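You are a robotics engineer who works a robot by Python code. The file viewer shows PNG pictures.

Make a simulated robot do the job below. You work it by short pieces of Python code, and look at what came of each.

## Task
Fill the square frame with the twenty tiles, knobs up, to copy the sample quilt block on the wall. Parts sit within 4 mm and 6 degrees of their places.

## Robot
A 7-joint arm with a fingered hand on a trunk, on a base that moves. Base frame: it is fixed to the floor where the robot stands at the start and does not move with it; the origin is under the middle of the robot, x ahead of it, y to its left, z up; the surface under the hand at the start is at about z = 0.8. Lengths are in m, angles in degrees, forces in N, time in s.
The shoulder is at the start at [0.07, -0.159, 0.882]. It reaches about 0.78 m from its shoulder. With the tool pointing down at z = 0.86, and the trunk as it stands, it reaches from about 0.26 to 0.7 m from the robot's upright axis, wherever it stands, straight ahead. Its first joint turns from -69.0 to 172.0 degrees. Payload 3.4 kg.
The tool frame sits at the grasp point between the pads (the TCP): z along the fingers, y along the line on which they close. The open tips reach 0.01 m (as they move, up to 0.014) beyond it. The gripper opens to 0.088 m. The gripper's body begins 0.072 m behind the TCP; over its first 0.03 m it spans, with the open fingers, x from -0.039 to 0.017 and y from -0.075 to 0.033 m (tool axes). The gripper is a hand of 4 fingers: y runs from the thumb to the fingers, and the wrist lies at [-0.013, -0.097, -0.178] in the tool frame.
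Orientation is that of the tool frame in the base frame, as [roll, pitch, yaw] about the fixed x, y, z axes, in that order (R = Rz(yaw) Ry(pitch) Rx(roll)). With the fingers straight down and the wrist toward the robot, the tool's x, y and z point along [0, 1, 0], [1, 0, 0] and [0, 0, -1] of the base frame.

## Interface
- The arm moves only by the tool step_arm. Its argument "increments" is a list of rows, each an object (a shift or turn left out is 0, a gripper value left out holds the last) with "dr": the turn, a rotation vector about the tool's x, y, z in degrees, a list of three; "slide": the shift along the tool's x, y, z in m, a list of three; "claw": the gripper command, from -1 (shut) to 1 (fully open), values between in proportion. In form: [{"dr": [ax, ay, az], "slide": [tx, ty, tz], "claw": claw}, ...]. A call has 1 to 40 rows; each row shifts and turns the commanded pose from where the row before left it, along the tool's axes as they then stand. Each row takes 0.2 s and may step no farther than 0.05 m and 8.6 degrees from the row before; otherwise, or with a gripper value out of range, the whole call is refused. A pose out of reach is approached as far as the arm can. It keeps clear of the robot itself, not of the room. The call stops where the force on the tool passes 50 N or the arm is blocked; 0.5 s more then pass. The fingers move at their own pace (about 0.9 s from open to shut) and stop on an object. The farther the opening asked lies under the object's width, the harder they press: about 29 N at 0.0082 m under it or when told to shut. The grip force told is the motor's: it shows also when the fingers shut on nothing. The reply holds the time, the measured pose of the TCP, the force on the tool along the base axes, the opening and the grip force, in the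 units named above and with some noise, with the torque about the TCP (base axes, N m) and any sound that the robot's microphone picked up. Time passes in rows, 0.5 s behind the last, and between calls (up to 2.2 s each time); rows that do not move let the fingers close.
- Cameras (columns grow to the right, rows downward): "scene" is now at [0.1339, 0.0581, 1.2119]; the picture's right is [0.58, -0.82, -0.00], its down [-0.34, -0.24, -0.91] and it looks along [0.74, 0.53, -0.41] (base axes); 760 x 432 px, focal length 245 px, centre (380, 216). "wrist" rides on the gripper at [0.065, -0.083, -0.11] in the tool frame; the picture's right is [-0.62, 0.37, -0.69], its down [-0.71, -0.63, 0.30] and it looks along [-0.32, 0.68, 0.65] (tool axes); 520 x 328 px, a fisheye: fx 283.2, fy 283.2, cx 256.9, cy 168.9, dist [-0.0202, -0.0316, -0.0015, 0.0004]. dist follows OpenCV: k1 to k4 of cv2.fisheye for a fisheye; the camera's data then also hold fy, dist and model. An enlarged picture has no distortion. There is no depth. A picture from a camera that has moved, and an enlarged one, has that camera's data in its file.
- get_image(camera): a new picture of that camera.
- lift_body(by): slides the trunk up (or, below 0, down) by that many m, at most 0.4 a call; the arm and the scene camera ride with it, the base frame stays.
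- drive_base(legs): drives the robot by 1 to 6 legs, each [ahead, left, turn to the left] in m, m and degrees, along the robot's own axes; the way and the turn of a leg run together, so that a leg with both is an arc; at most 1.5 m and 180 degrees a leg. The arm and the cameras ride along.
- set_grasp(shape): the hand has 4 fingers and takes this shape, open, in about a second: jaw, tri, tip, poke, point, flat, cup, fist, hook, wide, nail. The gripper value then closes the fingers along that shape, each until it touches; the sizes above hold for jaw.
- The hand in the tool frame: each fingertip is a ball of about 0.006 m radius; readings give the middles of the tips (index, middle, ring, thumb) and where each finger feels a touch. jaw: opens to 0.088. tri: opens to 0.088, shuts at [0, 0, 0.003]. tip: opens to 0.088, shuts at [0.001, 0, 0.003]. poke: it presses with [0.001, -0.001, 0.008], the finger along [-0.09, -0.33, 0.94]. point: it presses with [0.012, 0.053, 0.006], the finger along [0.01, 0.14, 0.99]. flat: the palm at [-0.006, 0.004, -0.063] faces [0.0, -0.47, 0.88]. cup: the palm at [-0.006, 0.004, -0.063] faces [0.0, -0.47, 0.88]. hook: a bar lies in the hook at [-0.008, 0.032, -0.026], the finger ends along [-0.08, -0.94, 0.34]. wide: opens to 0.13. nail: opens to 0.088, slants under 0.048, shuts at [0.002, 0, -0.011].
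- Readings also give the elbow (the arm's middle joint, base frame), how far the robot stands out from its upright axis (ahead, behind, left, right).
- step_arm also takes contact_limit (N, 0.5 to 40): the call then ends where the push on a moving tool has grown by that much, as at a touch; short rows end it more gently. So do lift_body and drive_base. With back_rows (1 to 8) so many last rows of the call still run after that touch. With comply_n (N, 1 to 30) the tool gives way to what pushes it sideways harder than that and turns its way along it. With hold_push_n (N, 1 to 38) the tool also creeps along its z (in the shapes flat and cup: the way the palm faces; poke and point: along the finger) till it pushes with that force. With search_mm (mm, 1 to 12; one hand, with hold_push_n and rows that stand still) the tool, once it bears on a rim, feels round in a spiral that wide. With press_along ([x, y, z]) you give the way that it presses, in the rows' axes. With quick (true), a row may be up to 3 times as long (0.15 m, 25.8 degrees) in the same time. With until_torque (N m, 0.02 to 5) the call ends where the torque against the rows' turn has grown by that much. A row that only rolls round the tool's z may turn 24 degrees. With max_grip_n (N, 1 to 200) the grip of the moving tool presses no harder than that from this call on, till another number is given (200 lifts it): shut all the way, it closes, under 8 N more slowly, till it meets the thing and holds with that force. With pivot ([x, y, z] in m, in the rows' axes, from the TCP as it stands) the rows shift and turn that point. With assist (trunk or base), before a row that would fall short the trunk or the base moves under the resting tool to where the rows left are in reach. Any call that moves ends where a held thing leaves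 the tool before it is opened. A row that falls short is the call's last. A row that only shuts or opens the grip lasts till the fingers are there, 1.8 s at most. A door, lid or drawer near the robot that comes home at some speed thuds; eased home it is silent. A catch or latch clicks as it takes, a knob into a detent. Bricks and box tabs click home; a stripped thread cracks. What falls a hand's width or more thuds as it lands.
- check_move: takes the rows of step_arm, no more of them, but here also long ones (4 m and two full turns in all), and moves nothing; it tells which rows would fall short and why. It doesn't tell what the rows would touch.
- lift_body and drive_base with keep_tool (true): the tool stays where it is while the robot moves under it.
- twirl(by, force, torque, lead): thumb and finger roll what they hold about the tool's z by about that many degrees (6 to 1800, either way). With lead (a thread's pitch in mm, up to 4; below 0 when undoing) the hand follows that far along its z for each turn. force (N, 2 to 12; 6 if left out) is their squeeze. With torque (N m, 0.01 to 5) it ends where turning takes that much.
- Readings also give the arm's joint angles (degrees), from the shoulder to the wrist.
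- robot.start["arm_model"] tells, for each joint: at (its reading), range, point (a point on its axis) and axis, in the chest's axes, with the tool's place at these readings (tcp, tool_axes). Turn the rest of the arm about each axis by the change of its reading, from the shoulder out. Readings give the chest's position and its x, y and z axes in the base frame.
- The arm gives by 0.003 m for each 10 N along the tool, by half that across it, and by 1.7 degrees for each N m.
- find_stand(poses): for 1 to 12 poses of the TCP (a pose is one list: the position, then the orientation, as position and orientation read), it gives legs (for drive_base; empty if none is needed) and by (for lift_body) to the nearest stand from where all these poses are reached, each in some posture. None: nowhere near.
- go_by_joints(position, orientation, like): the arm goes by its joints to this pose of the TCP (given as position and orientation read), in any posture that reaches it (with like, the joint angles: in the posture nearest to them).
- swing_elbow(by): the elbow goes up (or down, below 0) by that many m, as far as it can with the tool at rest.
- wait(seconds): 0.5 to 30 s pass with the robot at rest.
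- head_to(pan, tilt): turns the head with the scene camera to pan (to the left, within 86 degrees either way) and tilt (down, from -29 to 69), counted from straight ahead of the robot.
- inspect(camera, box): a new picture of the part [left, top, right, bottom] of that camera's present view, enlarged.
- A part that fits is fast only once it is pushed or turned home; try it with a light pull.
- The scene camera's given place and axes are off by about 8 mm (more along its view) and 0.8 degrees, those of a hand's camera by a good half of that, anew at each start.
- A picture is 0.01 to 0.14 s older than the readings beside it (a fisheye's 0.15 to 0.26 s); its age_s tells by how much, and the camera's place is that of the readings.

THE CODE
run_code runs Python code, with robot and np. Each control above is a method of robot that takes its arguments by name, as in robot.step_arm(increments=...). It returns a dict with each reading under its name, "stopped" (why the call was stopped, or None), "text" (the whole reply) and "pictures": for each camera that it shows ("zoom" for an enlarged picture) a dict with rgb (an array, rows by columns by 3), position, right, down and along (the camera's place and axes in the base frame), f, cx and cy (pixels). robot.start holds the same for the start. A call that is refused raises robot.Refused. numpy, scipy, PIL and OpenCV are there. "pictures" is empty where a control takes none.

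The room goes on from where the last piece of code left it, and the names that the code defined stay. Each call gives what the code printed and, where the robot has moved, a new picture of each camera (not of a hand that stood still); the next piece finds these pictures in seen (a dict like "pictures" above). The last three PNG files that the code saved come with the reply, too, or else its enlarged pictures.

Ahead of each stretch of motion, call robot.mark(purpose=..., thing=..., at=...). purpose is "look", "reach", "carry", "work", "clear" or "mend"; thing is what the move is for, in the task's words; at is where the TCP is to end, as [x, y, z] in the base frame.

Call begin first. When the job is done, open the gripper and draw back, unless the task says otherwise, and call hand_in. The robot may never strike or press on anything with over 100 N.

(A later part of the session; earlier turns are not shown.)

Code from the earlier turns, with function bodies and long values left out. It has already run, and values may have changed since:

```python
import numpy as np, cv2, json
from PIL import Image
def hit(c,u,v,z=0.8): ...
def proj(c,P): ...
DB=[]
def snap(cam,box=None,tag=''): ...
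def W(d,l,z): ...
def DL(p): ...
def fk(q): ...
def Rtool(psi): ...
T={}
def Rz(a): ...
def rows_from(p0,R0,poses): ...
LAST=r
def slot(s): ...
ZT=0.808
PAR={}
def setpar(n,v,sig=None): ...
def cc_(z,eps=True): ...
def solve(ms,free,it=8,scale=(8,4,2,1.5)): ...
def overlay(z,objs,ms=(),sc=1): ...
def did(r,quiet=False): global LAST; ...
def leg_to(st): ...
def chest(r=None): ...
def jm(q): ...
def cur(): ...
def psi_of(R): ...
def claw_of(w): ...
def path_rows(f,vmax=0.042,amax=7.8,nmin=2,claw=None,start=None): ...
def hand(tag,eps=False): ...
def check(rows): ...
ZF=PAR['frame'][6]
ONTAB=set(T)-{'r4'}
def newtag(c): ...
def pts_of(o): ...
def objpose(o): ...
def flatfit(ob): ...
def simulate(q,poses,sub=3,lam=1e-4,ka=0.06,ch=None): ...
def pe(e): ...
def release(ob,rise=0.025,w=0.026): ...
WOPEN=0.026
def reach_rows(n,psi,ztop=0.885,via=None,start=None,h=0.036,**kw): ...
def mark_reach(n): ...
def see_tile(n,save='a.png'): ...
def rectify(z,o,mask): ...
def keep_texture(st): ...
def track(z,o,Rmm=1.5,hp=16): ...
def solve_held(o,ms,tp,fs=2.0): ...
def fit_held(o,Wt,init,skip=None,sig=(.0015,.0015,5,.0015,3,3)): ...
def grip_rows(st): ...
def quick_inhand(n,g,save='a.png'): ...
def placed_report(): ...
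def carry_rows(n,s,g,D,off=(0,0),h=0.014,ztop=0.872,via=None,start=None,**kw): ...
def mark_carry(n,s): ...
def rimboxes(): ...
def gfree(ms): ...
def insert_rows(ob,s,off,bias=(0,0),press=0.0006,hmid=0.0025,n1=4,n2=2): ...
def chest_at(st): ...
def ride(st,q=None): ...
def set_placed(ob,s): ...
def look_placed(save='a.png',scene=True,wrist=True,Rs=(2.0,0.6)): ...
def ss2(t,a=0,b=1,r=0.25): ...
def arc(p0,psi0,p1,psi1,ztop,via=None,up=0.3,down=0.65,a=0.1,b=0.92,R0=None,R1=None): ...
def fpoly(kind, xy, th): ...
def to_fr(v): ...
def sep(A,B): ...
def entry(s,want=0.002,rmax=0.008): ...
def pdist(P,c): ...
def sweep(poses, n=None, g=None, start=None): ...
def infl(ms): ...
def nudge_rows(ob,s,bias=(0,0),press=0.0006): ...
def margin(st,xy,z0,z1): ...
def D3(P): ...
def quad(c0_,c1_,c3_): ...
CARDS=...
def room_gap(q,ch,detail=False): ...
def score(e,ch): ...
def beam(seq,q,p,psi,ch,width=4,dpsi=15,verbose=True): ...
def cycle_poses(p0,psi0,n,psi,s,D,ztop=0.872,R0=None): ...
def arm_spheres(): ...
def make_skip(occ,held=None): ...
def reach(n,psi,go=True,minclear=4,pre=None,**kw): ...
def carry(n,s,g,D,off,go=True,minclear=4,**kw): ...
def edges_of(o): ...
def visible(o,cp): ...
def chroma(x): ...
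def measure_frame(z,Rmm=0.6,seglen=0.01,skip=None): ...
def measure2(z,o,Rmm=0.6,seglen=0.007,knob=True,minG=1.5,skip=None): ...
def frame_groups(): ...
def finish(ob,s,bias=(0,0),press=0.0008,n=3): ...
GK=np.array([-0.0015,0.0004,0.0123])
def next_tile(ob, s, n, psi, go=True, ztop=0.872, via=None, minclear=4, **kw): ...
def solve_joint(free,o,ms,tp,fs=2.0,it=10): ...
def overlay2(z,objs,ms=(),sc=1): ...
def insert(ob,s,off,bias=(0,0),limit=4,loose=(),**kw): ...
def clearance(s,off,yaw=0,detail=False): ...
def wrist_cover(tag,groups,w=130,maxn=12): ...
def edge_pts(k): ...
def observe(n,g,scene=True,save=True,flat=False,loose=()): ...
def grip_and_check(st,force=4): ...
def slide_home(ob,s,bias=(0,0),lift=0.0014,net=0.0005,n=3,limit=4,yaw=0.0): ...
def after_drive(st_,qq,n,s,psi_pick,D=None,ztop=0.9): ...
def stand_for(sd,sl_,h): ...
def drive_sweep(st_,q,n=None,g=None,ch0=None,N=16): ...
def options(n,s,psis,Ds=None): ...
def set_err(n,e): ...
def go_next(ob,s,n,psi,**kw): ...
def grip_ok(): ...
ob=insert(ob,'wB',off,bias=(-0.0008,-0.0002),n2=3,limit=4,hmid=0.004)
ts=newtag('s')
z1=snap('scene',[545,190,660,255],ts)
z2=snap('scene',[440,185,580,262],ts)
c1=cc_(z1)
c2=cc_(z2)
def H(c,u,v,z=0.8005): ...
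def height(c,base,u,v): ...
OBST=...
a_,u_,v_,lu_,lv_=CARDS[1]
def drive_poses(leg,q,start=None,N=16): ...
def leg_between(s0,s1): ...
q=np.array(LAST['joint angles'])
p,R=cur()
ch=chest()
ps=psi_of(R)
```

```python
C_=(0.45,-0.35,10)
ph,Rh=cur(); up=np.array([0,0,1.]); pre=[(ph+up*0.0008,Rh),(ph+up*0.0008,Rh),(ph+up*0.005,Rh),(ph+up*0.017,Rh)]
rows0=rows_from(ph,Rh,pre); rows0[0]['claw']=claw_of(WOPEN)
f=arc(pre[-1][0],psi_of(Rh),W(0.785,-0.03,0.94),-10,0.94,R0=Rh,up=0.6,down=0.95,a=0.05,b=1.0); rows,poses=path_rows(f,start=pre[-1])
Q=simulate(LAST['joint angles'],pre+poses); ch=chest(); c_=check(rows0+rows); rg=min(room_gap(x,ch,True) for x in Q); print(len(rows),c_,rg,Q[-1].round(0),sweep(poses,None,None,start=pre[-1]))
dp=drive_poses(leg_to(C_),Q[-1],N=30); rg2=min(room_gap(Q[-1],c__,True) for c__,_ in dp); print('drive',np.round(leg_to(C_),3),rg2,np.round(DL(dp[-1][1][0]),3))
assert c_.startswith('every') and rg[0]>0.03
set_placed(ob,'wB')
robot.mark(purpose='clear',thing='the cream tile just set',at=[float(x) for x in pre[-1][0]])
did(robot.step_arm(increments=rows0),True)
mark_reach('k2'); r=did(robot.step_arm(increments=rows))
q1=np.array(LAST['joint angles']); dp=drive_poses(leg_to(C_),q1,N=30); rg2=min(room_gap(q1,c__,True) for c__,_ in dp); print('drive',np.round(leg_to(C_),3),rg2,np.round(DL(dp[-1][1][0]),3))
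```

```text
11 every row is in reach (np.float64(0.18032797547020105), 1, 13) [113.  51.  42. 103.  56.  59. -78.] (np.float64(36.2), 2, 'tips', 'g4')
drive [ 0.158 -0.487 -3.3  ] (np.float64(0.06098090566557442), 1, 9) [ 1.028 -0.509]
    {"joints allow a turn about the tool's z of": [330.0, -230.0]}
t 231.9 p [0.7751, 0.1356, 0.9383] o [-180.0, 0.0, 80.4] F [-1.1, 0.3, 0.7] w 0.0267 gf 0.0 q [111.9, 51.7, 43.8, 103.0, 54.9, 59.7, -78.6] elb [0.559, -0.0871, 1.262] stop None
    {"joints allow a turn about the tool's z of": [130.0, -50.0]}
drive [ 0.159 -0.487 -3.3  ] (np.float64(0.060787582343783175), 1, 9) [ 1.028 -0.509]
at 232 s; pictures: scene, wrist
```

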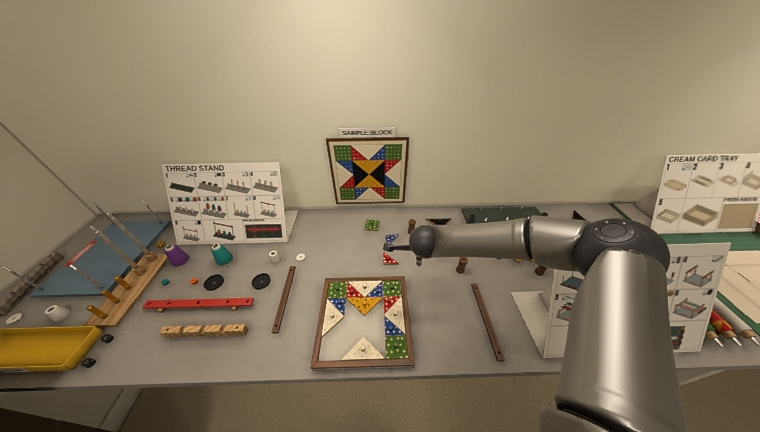

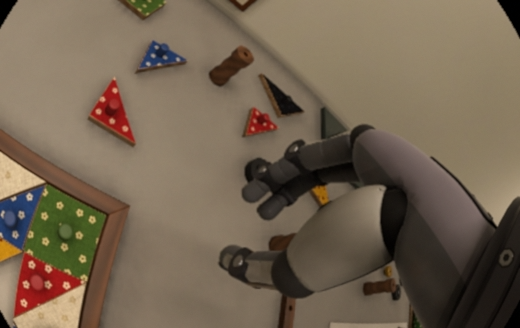

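```python
look_placed(save=None,scene=True,wrist=False)
mark_reach('k2')
r=did(robot.drive_base(legs=[leg_to(C_)])); print(r['robot x, y, heading'],DL(np.r_[r['robot x, y, heading'][:2],0]))
for psi in (-30,-20,-10): reach('k2',psi,go=False,ztop=0.935,down=0.3,a=0.0,b=0.8,up=0.1)
```

```text
rR[0.7, -1.9, 0.5] bL[-0.7, -0.2, -0.4] wR[0.2, 0.2, 0.4] gTR[-0.1, -0.3, 0.4] gTL[-0.1, 0.4, 0.2] wT[0.6, -0.4, 0.0] bT[-0.6, 0.3, -0.6] rT[0.7, -1.4, 0.4] yT[-0.3, -0.9, -0.2] wL[-0.8, 0.3, -0.3] gBR[-0.3, -0.8, 0.8] bR[-1.0, -1.0, 0.7] wB[-1.0, 0.1, 0.1]
   pts 0 88 {'rR': 16, 'bL': 15, 'wR': 50, 'gTR': 17, 'gTL': 18, 'wT': 37, 'bT': 17, 'rT': 24, 'yT': 37, 'wL': 52, 'gBR': 28, 'bR': 31, 'wB': 40}
t 234.8 p [1.1242, -0.2854, 0.9372] o [-179.8, -0.1, 77.6] F [0.5, 0.6, -0.5] w 0.0267 gf 0.1 q [111.8, 51.6, 43.8, 103.2, 54.7, 59.8, -78.4] elb [0.8984, -0.4932, 1.2623] stop None
[0.5225, -0.252, 22.5] [ 0.45868838 -0.35512705]
11 rows; every row is in reach ; gap (np.float64(24.9), 8, 'fingers', 'block') room [0.06 2.   4.  ] ; sim [ 96.  60.  38.  69.  61.  36. -89.] jm 56
NOT MOVED
11 rows; every row is in reach ; gap (np.float64(26.3), 8, 'fingers', 'block') room [0.056 2.    4.   ] ; sim [ 97.  62.  37.  70.  62.  29. -98.] jm 55
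NOT MOVED
11 rows; every row is in reach ; gap (np.float64(27.4), 8, 'fingers', 'block') room [0.053 2.    4.   ] ; sim [  98.   64.   35.   69.   68.   21. -113.] jm 55
NOT MOVED
at 235 s; pictures: scene, wrist, 773_zoom.png, 774_zoom.png
```

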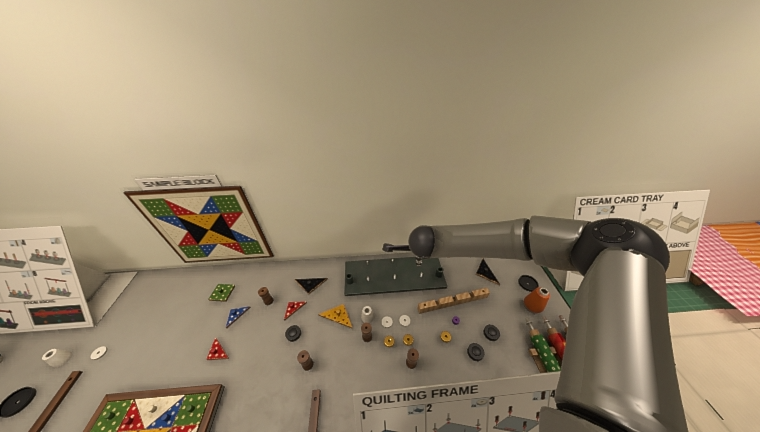

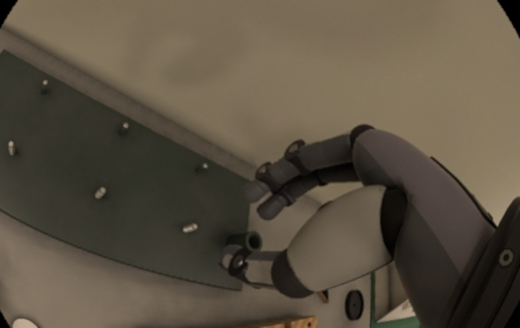

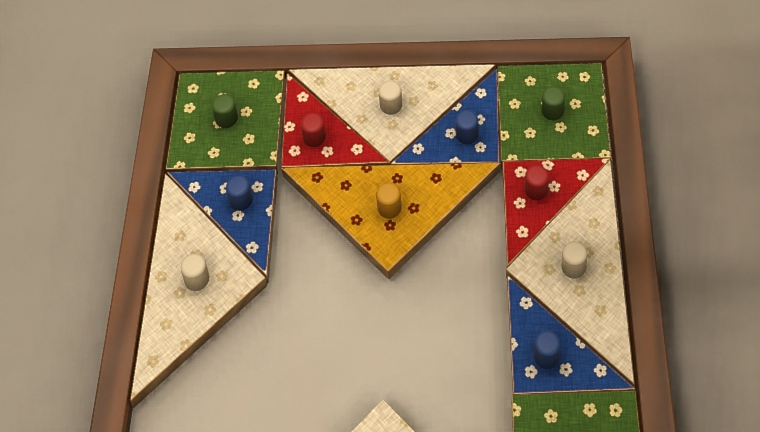

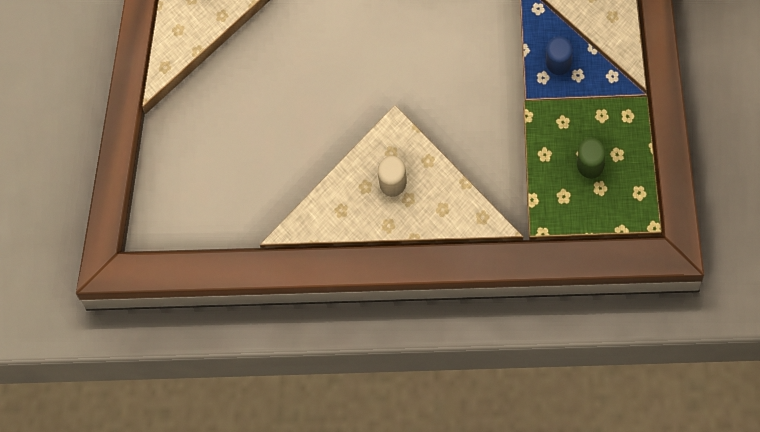

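```python
ts=newtag('s'); cs=snap('scene',None,ts); c=cc_(cs); ims=[]; NEWT={}
for n in sorted(ONTAB):
    o=n+'@'+ts; setpar('o:'+o,np.r_[T[n],ZT,0,0],(.006,.006,5,.0001,.05,.05)); u=proj(c,np.r_[T[n][:2],ZT][None])[0]
    zz=snap('scene',[int(u[0]-63),int(u[1]-36),int(u[0]+63),int(u[1]+36)],ts)
    for R_ in (5,2,0.8):
        ms=[m for m in measure2(zz,o,R_) if m['e'][0] in 'ft']
        if len(ms)>5: r_,sd=solve(ms,['o:'+o],scale=(R_*8,R_*4,3,2))
    print(n,len(ms),((PAR['o:'+o][:3]-T[n])*[1e3,1e3,1]).round(1)); NEWT[n]=PAR['o:'+o][:3].copy(); ims.append(overlay(zz,[o],ms,1)[20:410,190:570])
W_=380; S=np.zeros((780,1520,3),np.uint8)
for i,im in enumerate(ims): S[(i//4)*390:(i//4+1)*390,(i%4)*380:(i%4+1)*380]=im
Image.fromarray(S).save('a.png')
```

```text
b3 24 [-0.5 -0.5 -0.6]
g3 24 [-0.4 -0.4  0.7]
k1 26 [-1.1  0.8 -0.2]
k2 26 [0.7 0.6 0.3]
r2 14 [-0.5 -0.4  0.2]
r3 24 [-0.6 -0.5  0.1]
y2 37 [-0.5 -0.5  0. ]
at 235 s; pictures: a.png
```

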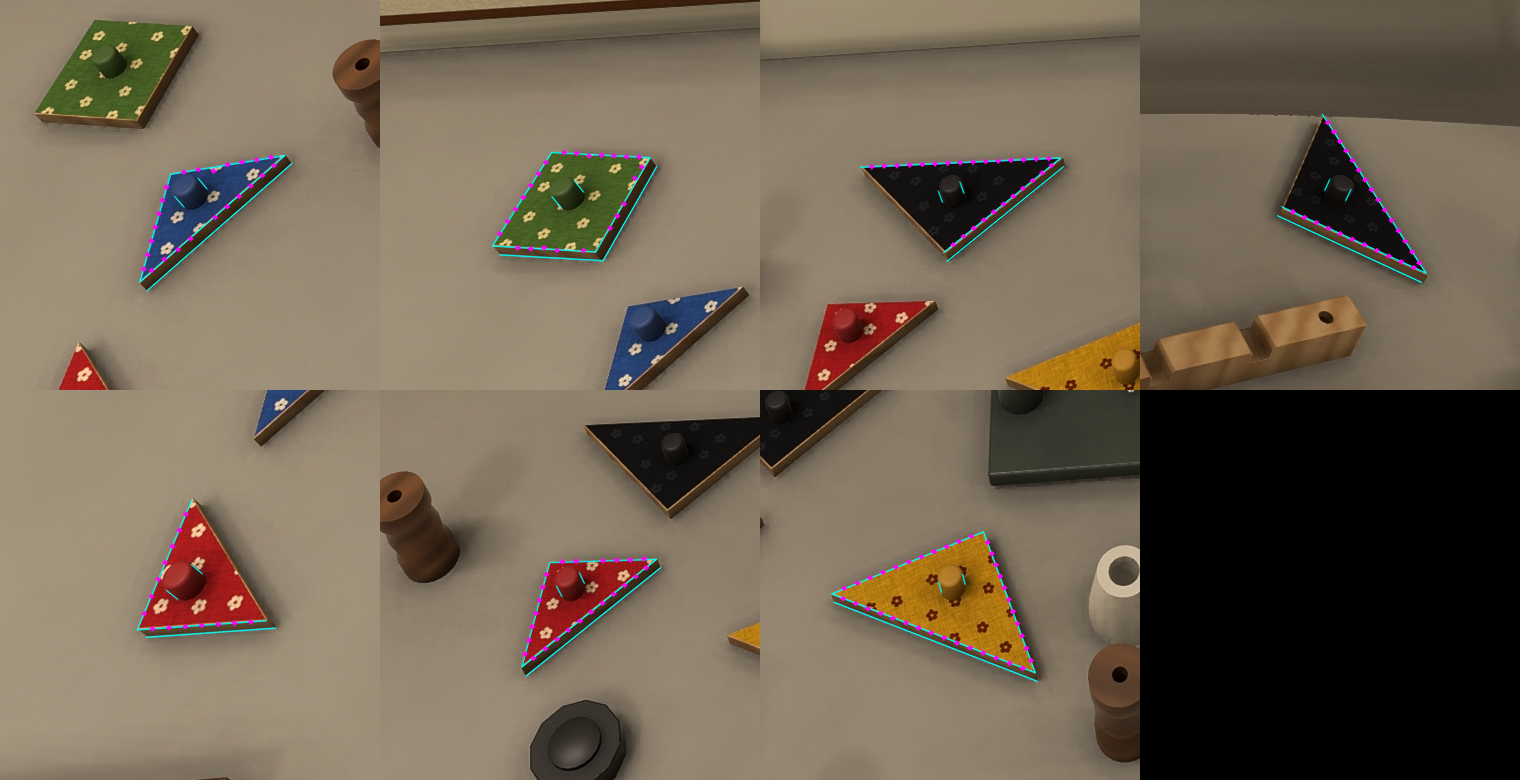

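```python
for n in NEWT: T[n]=NEWT[n]; setpar('o:'+n+'@0',np.r_[T[n],ZT,0,0]) if len(PAR['o:'+n+'@0'])==6 else None
st=reach('k2',-22,ztop=0.935,down=0.3,a=0.0,b=0.8,up=0.1)
ph,Rh=hand(st['tw']); pk,Rk=objpose(st['o']); R1=Rtool(psi_of(Rh)); p1=pk-R1@GK
print('grip gap',sweep([(p1,R1)],'k2',None,start=(ph,Rh)),'knob z',round(pk[2],4),'hand',ph.round(4),cur()[0],'room',np.round(room_gap(np.array(LAST['joint angles']),chest(),True),3))
```

```text
11 rows; every row is in reach ; gap (np.float64(26.1), 8, 'fingers', 'block') room [0.056 2.    4.   ] ; sim [ 97.  62.  37.  69.  62.  30. -96.] jm 56
t 237.7 p [1.1972, -0.5125, 0.8461] o [179.7, 0.2, 68.1] F [0.7, 0.4, 0.3] w 0.0267 gf 0.1 q [98.9, 61.5, 35.0, 70.0, 61.8, 30.0, -95.9] elb [0.8781, -0.5354, 1.2103] stop None
    {'mean force': [0.07, 0.04, -0.18], "joints allow a turn about the tool's z of": [70.0, -20.0]}
see k2 31 res 0.012 shift [-1.2 -1.1 -0.  -1.1] sd [0.09 0.13 0.08 0.24] in hand [-3.1  0.4 38.4]
grip gap (np.float64(23.1), 0, 'ring', 'block') knob z 0.8078 hand [ 1.1977 -0.5127  0.8462] [ 1.1972 -0.5125  0.8461] room [0.058 2.    4.   ]
at 238 s; pictures: scene, wrist, a.png
```

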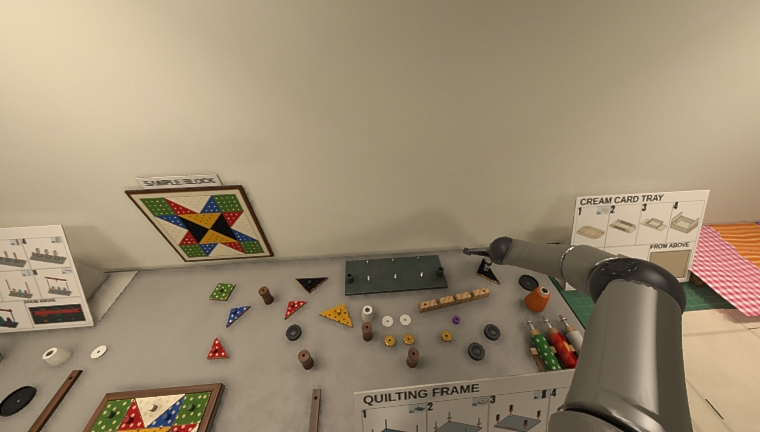

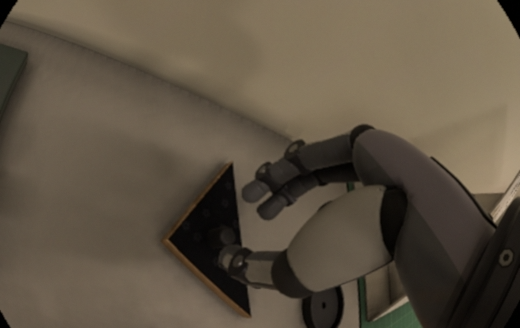

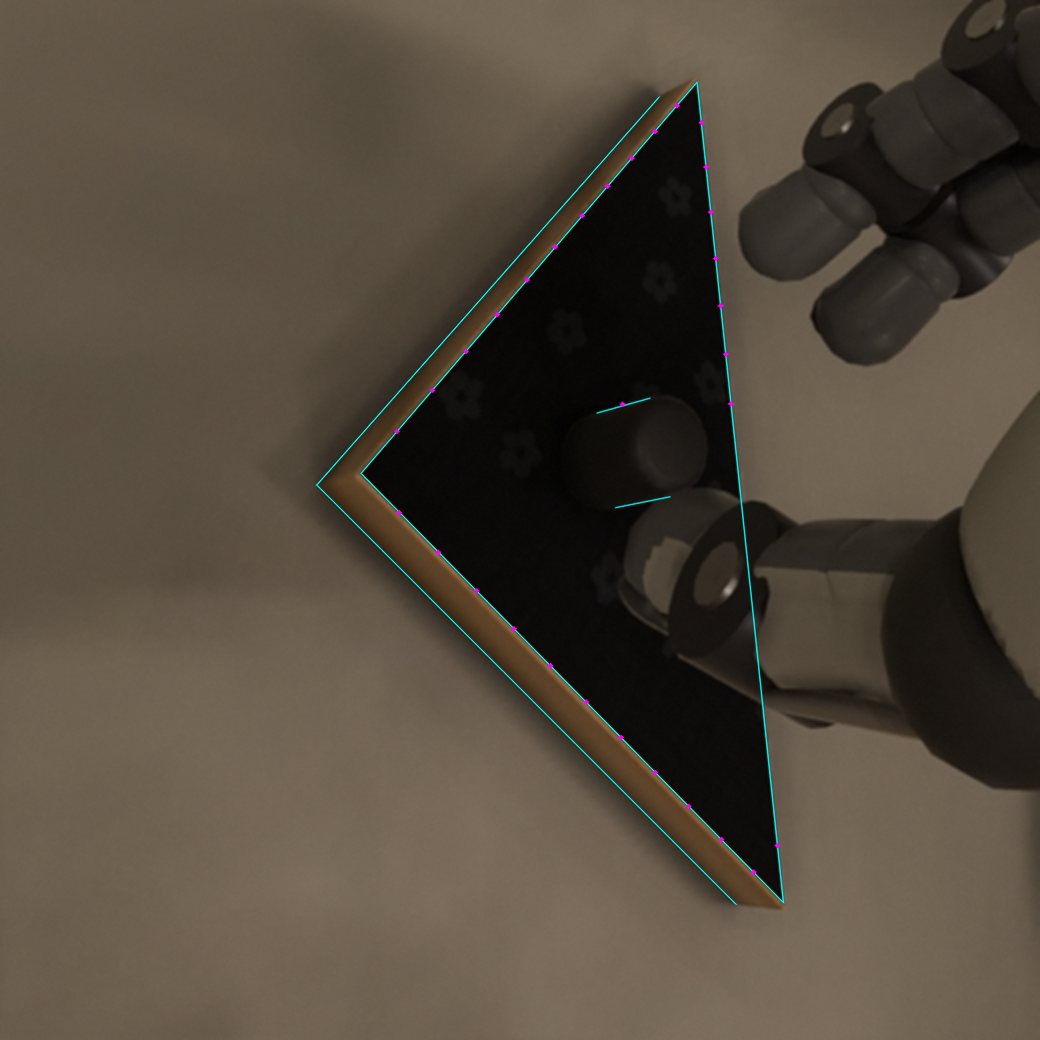

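```python
g=grip_and_check(st); print(grip_ok())
A2=(0.385,-0.16,57)
p,R=cur(); q=np.array(LAST['joint angles']); ch=chest()
for mid in [(0.98,-0.66,0.93,-30),(0.97,-0.55,0.93,-30),(0.95,-0.45,0.93,-35),(0.93,-0.35,0.93,-45)]:
    f=arc(p,psi_of(R),W(*mid[:3]),mid[3],mid[2],R0=R,up=0.5,down=0.95,a=0.15,b=1.0); rows,P=path_rows(f,nmin=7); Q=simulate(q,P,ch=ch); q1=Q[-1]
    dp=drive_poses(leg_to(A2),q1,N=24); rg=min(room_gap(q1,c_,True) for c_,_ in dp); p2,R2=dp[-1][1]; ch2=chest_at(A2)
    print(mid,len(rows),q1.round(0),'lift room',np.round(min(room_gap(x,ch,True) for x in Q),3),sweep(P,'k2',g),'| drive',np.round(rg,3),[np.round(DL(x[1][0]),2).tolist() for x in dp[::6]],round(psi_of(R2)),sweep([x[1] for x in dp[1:]],'k2',g,start=dp[0][1]))
    f=arc(p2,psi_of(R2),np.r_[slot('kR')[:2],ZF+0.026],-29,0.93,R0=R2,down=0.4); P=[f(x) for x in np.linspace(0,1,13)[1:]]; Q=simulate(q1,P,ch=ch2); err=max(np.linalg.norm(ch2[0]+ch2[1]@fk(a)[0]-b[0]) for a,b in zip(Q,P))
    print('      place',Q[-1].round(0),round(jm(Q).min()),round(err*1e3,1),np.round(min(room_gap(x,ch2,True) for x in Q),3))
print(np.round(leg_to(A2),3))
```

```text
t 240.7 p [1.1967, -0.5142, 0.8217] o [-179.8, -0.1, 68.1] F [1.1, -0.6, -0.5] w 0.0032 gf 2.9 q [93.3, 58.8, 35.2, 65.5, 62.4, 25.9, -93.5] elb [0.884, -0.5267, 1.197] stop None
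    {'mean force': [0.28, -0.08, 0.14], 'touch': [[0.0044, 0.0036, 0.0037], [-0.0043, 0.0048, 0.0036], None, [0.0, -0.0054, 0.0029]], "joints allow a turn about the tool's z of": [60.0, -10.0]}
in hand [-1.3  0.3 12.9] turn vs expected [-0.1 -0.   3.7] pts 27 12 res 0.17 sd [0.08 0.11 0.05 0.17 0.1  0.1 ]
True
(0.98, -0.66, 0.93, -30) 8 [123.  78.  33. 111.  47.  66. -81.] lift room [0.058 2.    4.   ] (np.float64(25.0), 0, 'fingers', 'block') | drive [ 0.075  1.    11.   ] [[0.98, -0.66], [1.03, -0.49], [1.04, -0.32], [1.02, -0.15], [0.96, 0.01]] 16 (np.float64(40.4), 19, 'tile', 'spool1')
      place [ 90.  22.  56. 104.  82.  94.   3.] 20 0.0 [ 0.108  1.    15.   ]
(0.97, -0.55, 0.93, -30) 10 [116.  60.  39. 117.  52.  74. -60.] lift room [0.058 2.    4.   ] (np.float64(24.4), 1, 'fingers', 'block') | drive [ 0.092  1.    16.   ] [[0.97, -0.55], [0.99, -0.39], [0.99, -0.22], [0.95, -0.07], [0.88, 0.08]] 16 (np.float64(40.2), 16, 'tile', 'spool1')
      place [ 90.  22.  55. 104.  82.  93.   3.] 20 0.0 [ 0.145  1.    16.   ]
(0.95, -0.45, 0.93, -35) 13 [109.  41.  48. 116.  62.  83. -43.] lift room [0.058 2.    4.   ] (np.float64(25.0), 1, 'fingers', 'block') | drive [ 0.092  1.    16.   ] [[0.95, -0.45], [0.95, -0.29], [0.93, -0.14], [0.87, 0.0], [0.79, 0.13]] 11 (np.float64(38.1), 2, 'tile', 'spool3')
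      place [ 90.  21.  55. 104.  83.  93.   3.] 20 0.0 [ 0.162  1.    17.   ]
(0.93, -0.35, 0.93, -45) 17 [102.  21.  57. 104.  76.  92. -29.] lift room [0.058 2.    4.   ] (np.float64(22.9), 4, 'tile', 'block') | drive [ 0.09  1.   16.  ] [[0.93, -0.35], [0.92, -0.2], [0.87, -0.06], [0.8, 0.07], [0.7, 0.19]] 1 (np.float64(37.9), 0, 'tile', 'spool3')
      place [ 92.  20.  53. 104.  84.  91.   3.] 19 0.0 [ 0.162  1.    17.   ]
[ 0.048  0.209 46.5  ]
at 241 s; pictures: scene, wrist, 795_zoom.png
```

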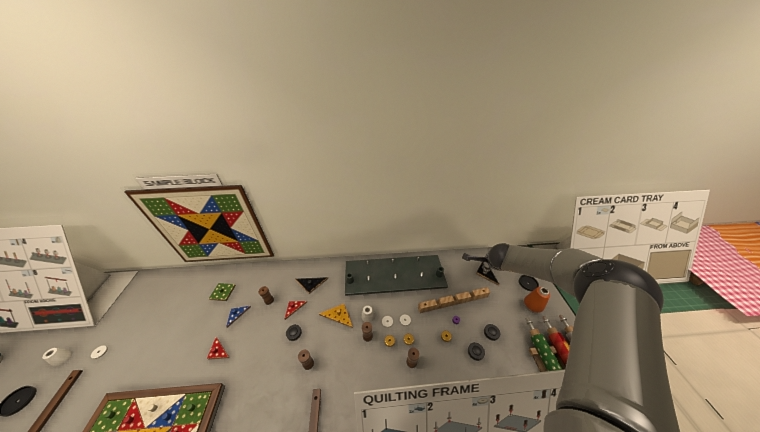

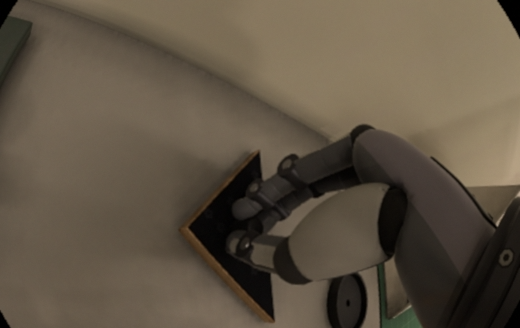

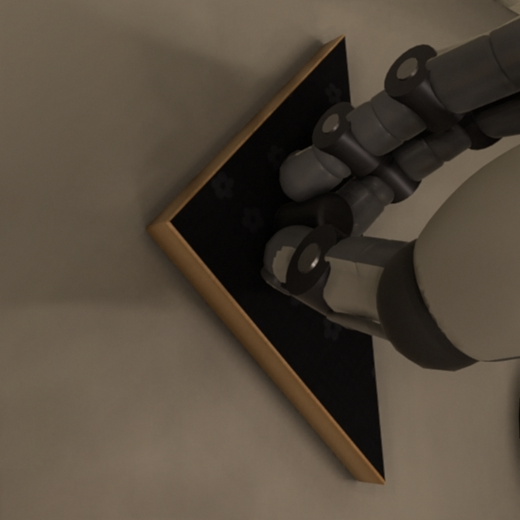

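```python
mid=(0.95,-0.45,0.93,-40)
f=arc(p,psi_of(R),W(*mid[:3]),mid[3],mid[2],R0=R,up=0.45,down=0.95,a=0.15,b=1.0); rows,P=path_rows(f,nmin=7); c_=check(rows); print(c_,sweep(P,'k2',g)); assert c_.startswith('every')
mark_carry('k2','kR')
r=did(robot.step_arm(increments=rows))
q1=np.array(LAST['joint angles']); dp=drive_poses(leg_to(A2),q1,N=24); rg=min(room_gap(q1,c_,True) for c_,_ in dp); print(rg)
assert grip_ok() and rg[0]>0.04
r=did(robot.drive_base(legs=[leg_to(A2)])); print(r['robot x, y, heading'],DL(np.r_[r['robot x, y, heading'][:2],0]))
g=quick_inhand('k2',g,save=None)
off=entry('kR',0.0025)
```

```text
every row is in reach (np.float64(25.0), 1, 'fingers', 'block')
t 243.9 p [1.0231, -0.2424, 0.9287] o [-180.0, 0.0, 50.0] F [0.1, -0.1, -0.6] w 0.0045 gf 3.7 q [107.1, 40.1, 49.6, 113.9, 63.9, 85.4, -39.8] elb [0.9187, -0.4372, 1.2615] stop None
    {'touch': [[0.0044, 0.0039, 0.0028], [-0.005, 0.0047, 0.004], None, [0.0003, -0.0043, 0.0028]], "joints allow a turn about the tool's z of": [250.0, -270.0]}
(np.float64(0.09140159912459678), 1, 16)
t 246.8 p [0.7493, 0.2909, 0.9293] o [180.0, 0.1, 96.1] F [-0.1, 0.6, 0.4] w 0.0043 gf 4.1 q [107.1, 40.1, 49.6, 113.9, 63.9, 85.4, -39.8] elb [0.818, 0.0792, 1.2612] stop None
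    {'touch': [[0.0034, 0.004, 0.0025], [-0.0043, 0.0046, 0.0043], None, [0.0, -0.0045, 0.0027]]}
[0.4088, -0.0775, 68.9] [ 0.38375358 -0.16080074]
in hand [-0.9  0.5 13. ] turn vs expected [ 1.7  3.1 -0.9] pts 27 14 res 0.18 sd [0.12 0.06 0.04 0.16 0.07 0.09]
entry kR [-5.   1.5] {'wR': 2.5, 'yT': 2.5, 'gBR': 2.9, 'bR': 3.1} home {'rR': 2.8, 'wR': 1.0, 'gTR': 1.5, 'bT': 1.0, 'yT': -0.0, 'gBR': 2.4, 'bR': 1.6}
at 247 s; pictures: scene, wrist, 801_zoom.png
```

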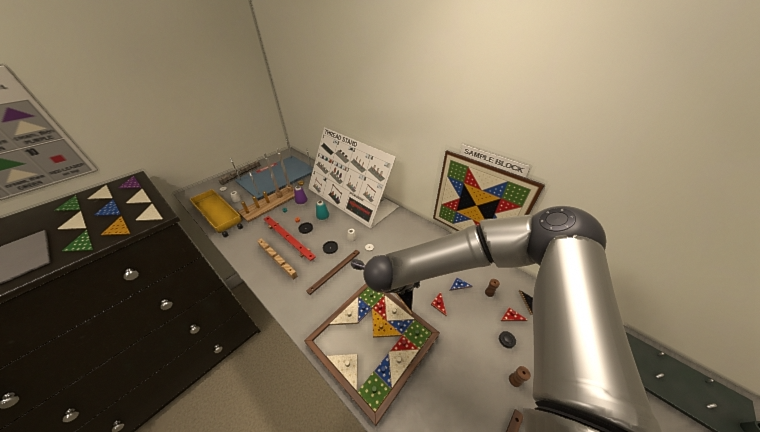

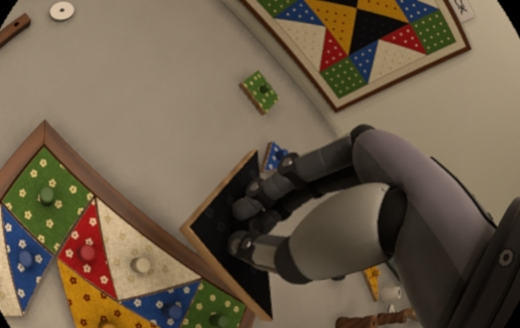

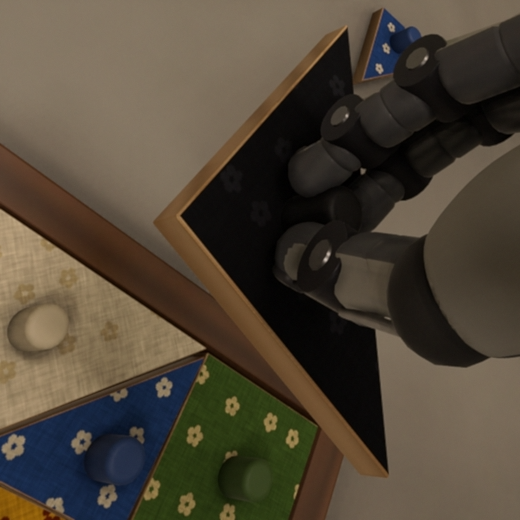

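```python
off=np.array([-0.005,0.0018])
ob=carry('k2','kR',g,-35,off,ztop=0.92,up=0.15,down=0.2,a=0.0,b=0.75,h=0.015)
```

```text
8 rows; every row is in reach ; gap (np.float64(14.5), 5, 'tile', 'b4') room [ 0.16  1.   17.  ] ; sim [ 90.  20.  55. 104.  82.  94.   2.] jm 19
t 249.1 p [0.635, 0.247, 0.8499] o [-179.9, -0.3, 64.0] F [0.2, 0.2, -0.4] w 0.0043 gf 3.8 q [89.4, 20.3, 55.9, 104.6, 80.7, 94.0, 2.2] elb [0.751, 0.1544, 1.1927] stop None
    {'mean force': [0.46, 0.33, -0.06], 'touch': [[0.004, 0.0043, 0.0034], [-0.0053, 0.0048, 0.0037], None, [0.0, -0.0056, 0.0025]], "joints allow a turn about the tool's z of": [200.0, -340.0]}
obs k2@w127 frame 42 0 laid 256 unseen ['rR', 'wR', 'gBR', 'bR', 'wB'] e [0.7 0.3 0. ] | tile 49 15 0 res 0.49 shift [ 0.2  0.1 -0.  -0.2 -0.  -0.1] sd [0.14 0.16 0.07 0.21 0.1  0.1 ]
   in hand [-0.7  0.4 12.8] turned [0.1 0.2 0.1]
slot error [-3.450e+00  9.900e-01  2.100e-01  1.459e+01  3.890e+00  1.000e-02]
rR[0.7, -1.9, 0.5] bL[-0.6, -0.2, -0.2] wR[0.2, 0.2, 0.4] gTR[0.1, 0.4, 0.3] gTL[0.2, 0.1, 0.2] wT[0.6, -0.2, 0.2] bT[-0.7, 0.2, -0.7] rT[-0.1, -1.5, 1.4] yT[-0.2, -0.5, -0.3] wL[-0.6, 0.1, -0.4] gBR[-0.3, -0.8, 0.8] bR[-1.0, -1.0, 0.7] wB[-1.0, 0.1, 0.1]
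at 249 s; pictures: scene, wrist, a.png
```

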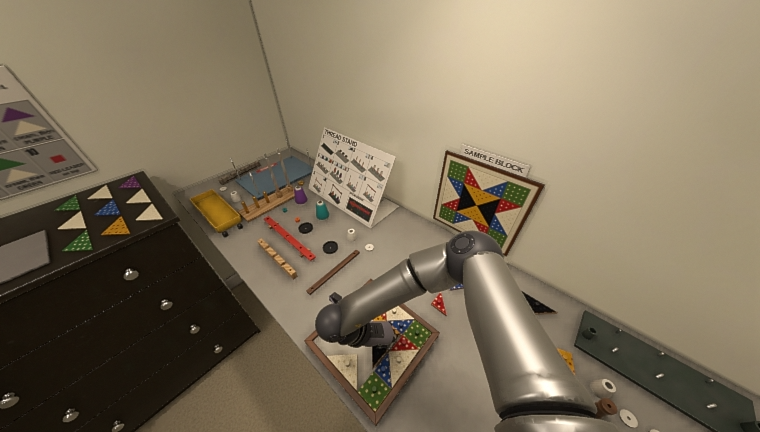

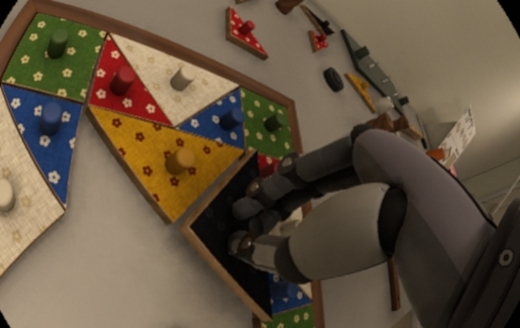

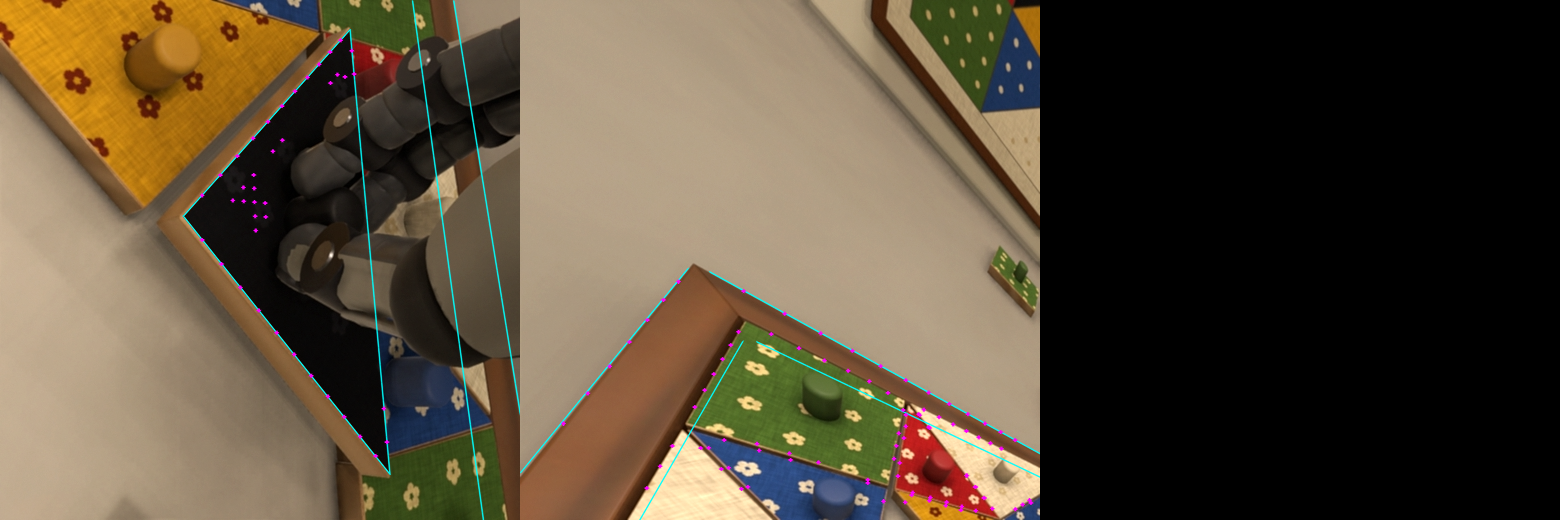

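```python
set_err('r4',(0.8,-0.7,0.3))
off=np.array([-0.005,0.0024])
ob=insert(ob,'kR',off,bias=(0.0003,-0.0007),n1=4,n2=3,limit=4,hmid=0.003)
```

```text
entry {'rR': 3.3, 'wR': 2.7, 'yT': 2.3, 'gBR': 3.1, 'bR': 3.3} home {'rR': 0.9, 'wR': 0.3, 'gTR': 1.3, 'bT': 1.1, 'yT': 0.5, 'gBR': 2.7, 'bR': 0.9}
t 251.3 p [0.6383, 0.2494, 0.8368] o [178.2, 3.4, 63.5] F [0.1, 0.2, 0.1] w 0.004 gf 3.6 q [87.2, 18.5, 55.3, 99.0, 82.8, 94.3, -2.2] elb [0.7447, 0.1551, 1.1812] stop None
    {'mean force': [-0.37, 0.15, 0.04], 'touch': [[0.0043, 0.0034, 0.003], [-0.0057, 0.0052, 0.0037], None, [0.0, -0.0056, 0.0027]], "joints allow a turn about the tool's z of": [190.0, -340.0]}
obs k2@w129 frame 28 14 laid 446 unseen [] e [0.6 0.5 0.2] | tile 51 16 21 res 0.39 shift [-0.1  0.3 -0.1  0.5 -0.1  0.3] sd [0.09 0.12 0.06 0.14 0.1  0.09]
   in hand [-0.4 -0.  12.2] turned [ 0.3 -0.3  0.1]
slot error (free fit) [-0.04  0.84 -0.39  1.45 -0.32  0.3 ]
rR[1.0, -1.0, 0.2] bL[-0.7, -0.2, -0.1] wR[0.1, 0.2, 0.4] gTR[0.0, 0.4, 0.3] gTL[0.1, -0.2, 0.1] wT[0.5, -0.2, 0.1] bT[-0.4, 0.3, -0.4] rT[-0.0, -1.5, 1.1] yT[0.4, 0.3, -0.2] wL[-0.6, 0.2, -0.2] gBR[-0.3, -0.8, 0.3] bR[-1.0, -0.9, 0.7] wB[-1.0, 0.1, 0.1]
at 251 s; pictures: scene, wrist, a.png
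```

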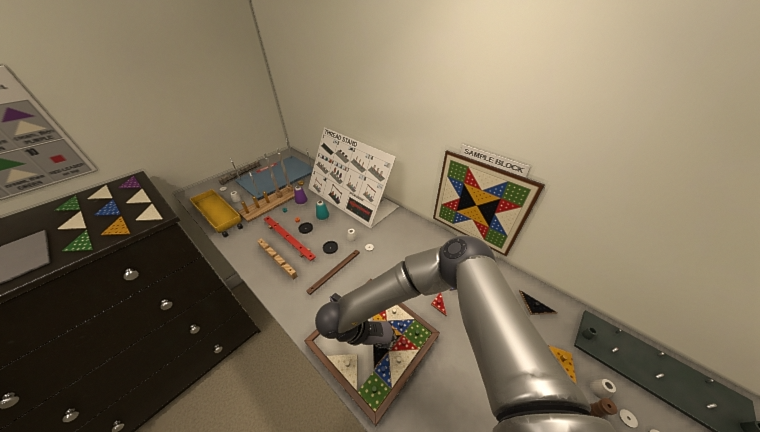

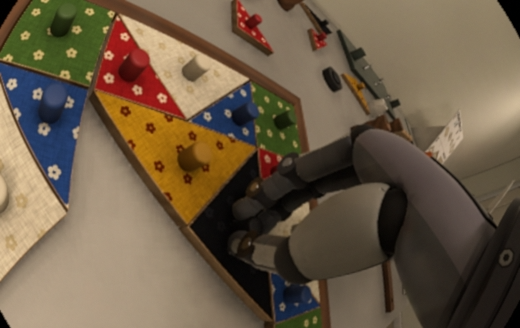

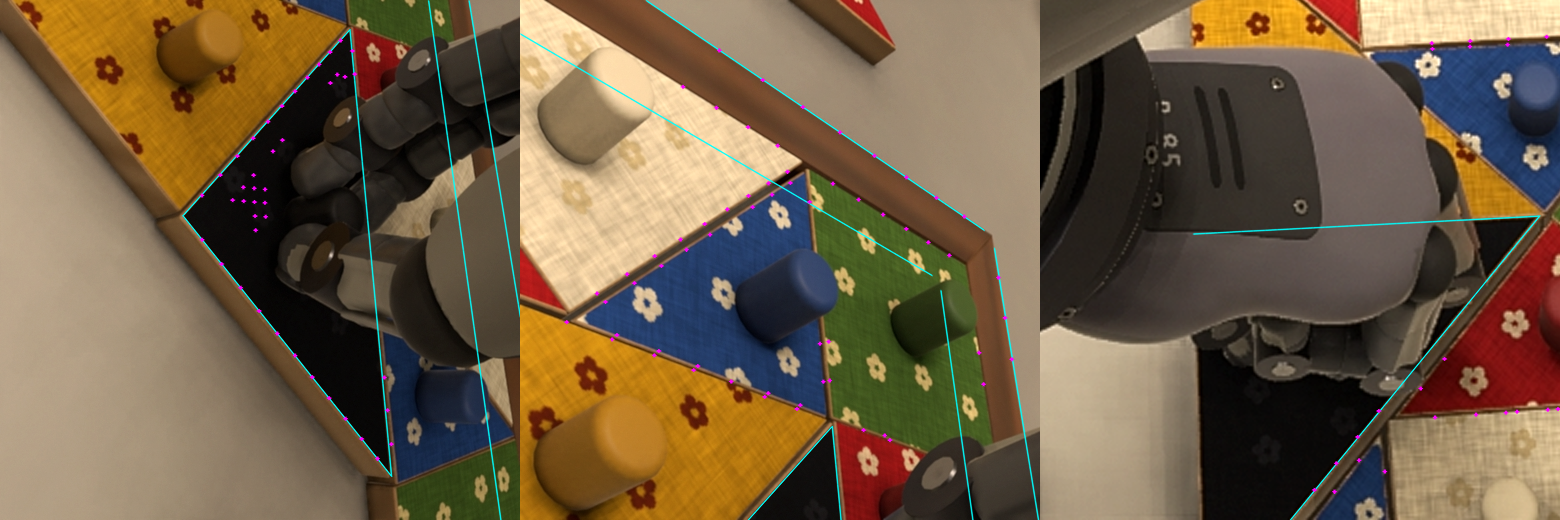

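```python
ob=finish(ob,'kR',bias=(0.0003,-0.0011),press=0.0006,n=2)
options('g3','gBL',range(20,100,15),Ds=[9])
options('g3','gBL',range(-25,50,15),Ds=[-81,99])
```

```text
t 252.4 p [0.6398, 0.2458, 0.834] o [178.2, 2.9, 64.0] F [-0.3, 0.8, 1.8] w 0.0046 gf 3.4 q [87.1, 19.0, 55.5, 100.1, 81.8, 94.7, -1.6] elb [0.7488, 0.1567, 1.177] stop None
    {'mean force': [-0.23, 0.66, 1.42], 'touch': [[0.0043, 0.0052, 0.0031], [-0.0052, 0.0052, 0.0033], None, [-0.0004, -0.0053, 0.003]], "joints allow a turn about the tool's z of": [190.0, -340.0]}
obs k2@w131 frame 38 0 laid 290 unseen ['rR', 'wR', 'gBR', 'bR', 'wB'] e [ 0.4  0.5 -0.6] | tile 52 15 0 res 0.42 shift [ 0.3 -0.3  0.  -0.7  0.  -0.3] sd [0.15 0.19 0.08 0.23 0.1  0.11]
   in hand [-0.3 -0.4 11.4] turned [ 0.4 -0.6  0.6]
slot error (free fit) [-0.04 -0.93 -0.53 -0.23 -0.25  0.49]
rR[1.0, -1.0, 0.2] bL[-0.6, -0.4, -0.1] wR[0.1, 0.2, 0.4] gTR[-0.0, 0.5, 0.2] gTL[0.1, -0.2, 0.2] wT[0.5, -0.1, 0.1] bT[-0.5, 0.4, -0.4] rT[-0.0, -1.7, 1.1] yT[0.2, -0.1, -0.2] wL[-0.4, 0.0, -0.3] gBR[-0.3, -0.8, 0.3] bR[-1.0, -0.9, 0.7] wB[-1.0, 0.1, 0.1]
7.2 gap 45 body 196 step 13 ['35.6', '0', 'ring', 'b3'] g3 gBL psi 20 D 9 jm 21 26 q4 [ 50. 108.] err 0 trav 654 [85, 41, 45, 50, 73, 36, -95] [88, 3, 55, 95, 59, 84, -36]
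7.9 gap 45 body 185 step 16 ['42.6', '0', 'ring', 'b3'] g3 gBL psi 35 D 9 jm 21 30 q4 [ 52. 110.] err 0 trav 730 [87, 44, 41, 52, 78, 24, -110] [89, 7, 54, 101, 49, 79, -45]
9.8 gap 47 body 181 step 27 ['36.0', '0', 'palm', 'spool1'] g3 gBL psi 50 D 9 jm 21 26 q4 [ 50. 113.] err 0 trav 908 [86, 46, 42, 50, 100, 16, -146] [90, 11, 52, 106, 41, 71, -54]
98.6 gap 14 body 183 step 46 ['28.2', '0', 'palm', 'spool1'] g3 gBL psi 65 D 9 jm 1 10 q4 [ 55. 115.] err 78 trav 1072 [92, 56, 41, 55, 100, 14, -162] [82, 21, 61, 109, 30, 68, -74]
17.4 gap 57 body 192 step 40 ['28.2', '0', 'palm', 'spool1'] g3 gBL psi 80 D 9 jm 21 48 q4 [ 28. 115.] err 6 trav 1169 [81, 29, -13, 28, 67, -40, -83] [84, 25, 59, 110, 28, 56, -85]
25.1 gap 55 body 206 step 36 ['28.2', '0', 'palm', 'spool1'] g3 gBL psi 95 D 9 jm 21 52 q4 [ 11. 114.] err 11 trav 1204 [75, 32, -5, 17, 58, -50, -89] [84, 29, 59, 109, 29, 44, -102]
21.0 gap 62 body 218 step 22 ['58.3', '0', 'ring', 'b3'] g3 gBL psi -25 D -81 jm 13 21 q4 [ 18. 106.] err 12 trav 646 [74, 24, 56, 18, 85, 64, -77] [76, -2, 69, 45, 119, 94, 39]
9.8 gap 51 body 218 step 14 ['49.2', '0', 'ring', 'b3'] g3 gBL psi -10 D -81 jm 14 17 q4 [ 27. 107.] err 0 trav 689 [76, 29, 54, 27, 81, 56, -84] [77, -6, 66, 43, 116, 98, 28]
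10.2 gap 47 body 218 step 13 ['38.2', '0', 'ring', 'b3'] g3 gBL psi 5 D -81 jm 14 14 q4 [ 43. 107.] err 0 trav 697 [82, 37, 49, 43, 75, 46, -87] [78, -9, 63, 45, 111, 99, 17]
10.9 gap 45 body 218 step 14 ['35.6', '0', 'ring', 'b3'] g3 gBL psi 20 D -81 jm 14 14 q4 [ 50. 108.] err 0 trav 750 [85, 41, 45, 50, 73, 36, -95] [79, -9, 62, 50, 105, 99, 8]
11.7 gap 45 body 218 step 16 ['42.6', '0', 'ring', 'b3'] g3 gBL psi 35 D -81 jm 14 14 q4 [ 52. 109.] err 0 trav 839 [87, 44, 41, 52, 78, 24, -110] [81, -9, 60, 56, 99, 98, 0]
19.1 gap 62 body 183 step 26 ['58.3', '0', 'ring', 'b3'] g3 gBL psi -25 D 99 jm 21 36 q4 [ 16. 113.] err 12 trav 621 [74, 24, 56, 18, 85, 64, -77] [94, 13, 47, 109, 35, 60, -61]
6.7 gap 51 body 192 step 16 ['49.2', '0', 'ring', 'b3'] g3 gBL psi -10 D 99 jm 21 41 q4 [ 27. 115.] err 0 trav 607 [76, 29, 54, 27, 81, 56, -84] [94, 18, 47, 110, 29, 50, -73]
6.3 gap 47 body 206 step 13 ['38.2', '0', 'ring', 'b3'] g3 gBL psi 5 D 99 jm 21 45 q4 [ 43. 115.] err 0 trav 571 [82, 37, 49, 43, 75, 46, -87] [94, 22, 47, 109, 26, 38, -87]
6.4 gap 45 body 218 step 13 ['35.6', '0', 'ring', 'b3'] g3 gBL psi 20 D 99 jm 21 47 q4 [ 50. 113.] err 0 trav 579 [85, 41, 45, 50, 73, 36, -95] [95, 24, 46, 106, 30, 25, -103]
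6.9 gap 45 body 218 step 16 ['42.6', '0', 'ring', 'b3'] g3 gBL psi 35 D 99 jm 21 44 q4 [ 52. 109.] err 0 trav 623 [87, 44, 41, 52, 78, 24, -110] [99, 21, 40, 102, 42, 10, -123]
at 252 s; pictures: scene, wrist, a.png
```

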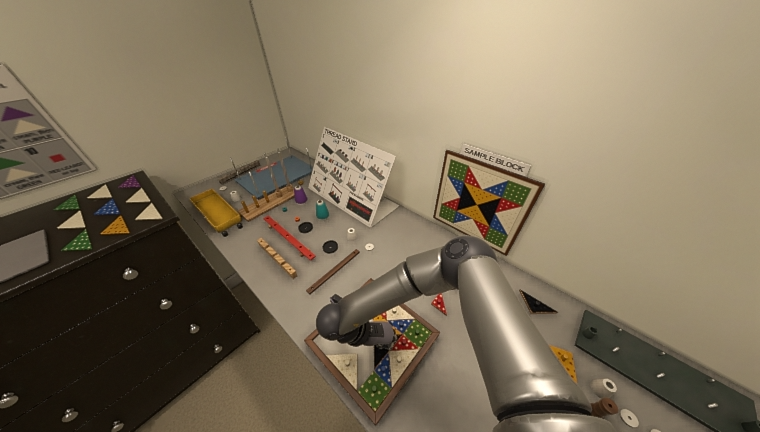

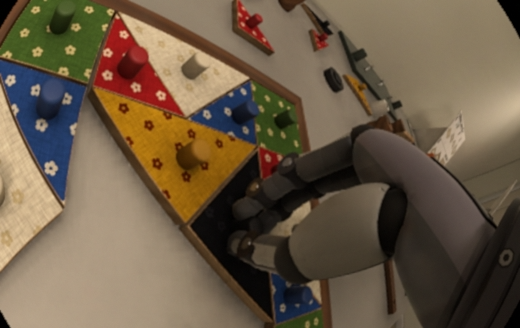

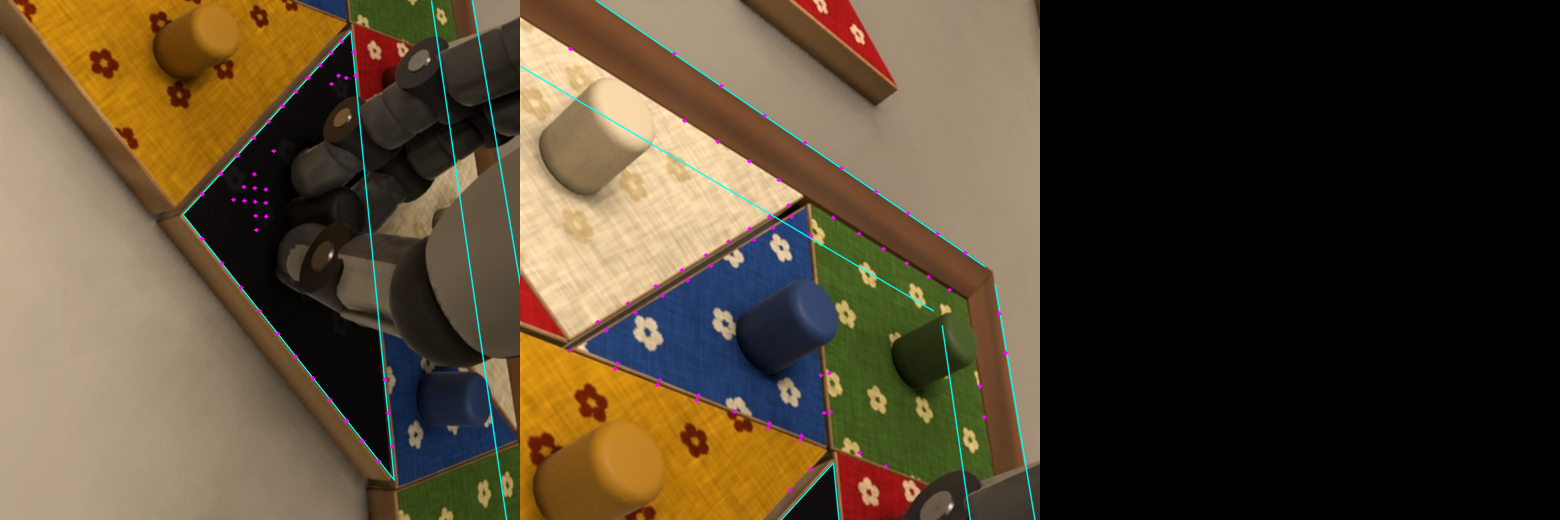

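```python
st=go_next(ob,'kR','g3',20,ztop=0.876,down=0.72,b=0.88)
```

```text
15 rows; every row is in reach ; gap (np.float64(17.4), 1, 'tips', 'r4') room [0.046 2.    4.   ] ; sim [ 90.  43.  44.  55.  73.  38. -95.] jm 20
    {"joints allow a turn about the tool's z of": [190.0, -340.0]}
t 258.2 p [1.0228, 0.3339, 0.8449] o [179.9, 0.1, 109.6] F [-0.6, 0.1, -0.6] w 0.0262 gf 0.1 q [88.5, 42.8, 44.7, 54.1, 72.0, 38.5, -94.4] elb [0.828, 0.0679, 1.1873] stop None
    {'mean force': [0.21, -0.14, -0.04], "joints allow a turn about the tool's z of": [30.0, -20.0]}
see g3 20 res 0.011 shift [-0.2  0.5 -0.7  0.2] sd [0.13 0.04 0.12 0.21] in hand [-2.   0.2 36.7]
grip gap (np.float64(35.7), 0, 'ring', 'b3') knob z 0.8091 hand [1.0214 0.3346 0.8459] [1.0228 0.3339 0.8449] room [0.047 2.    4.   ]
at 258 s; pictures: scene, wrist, a.png
```

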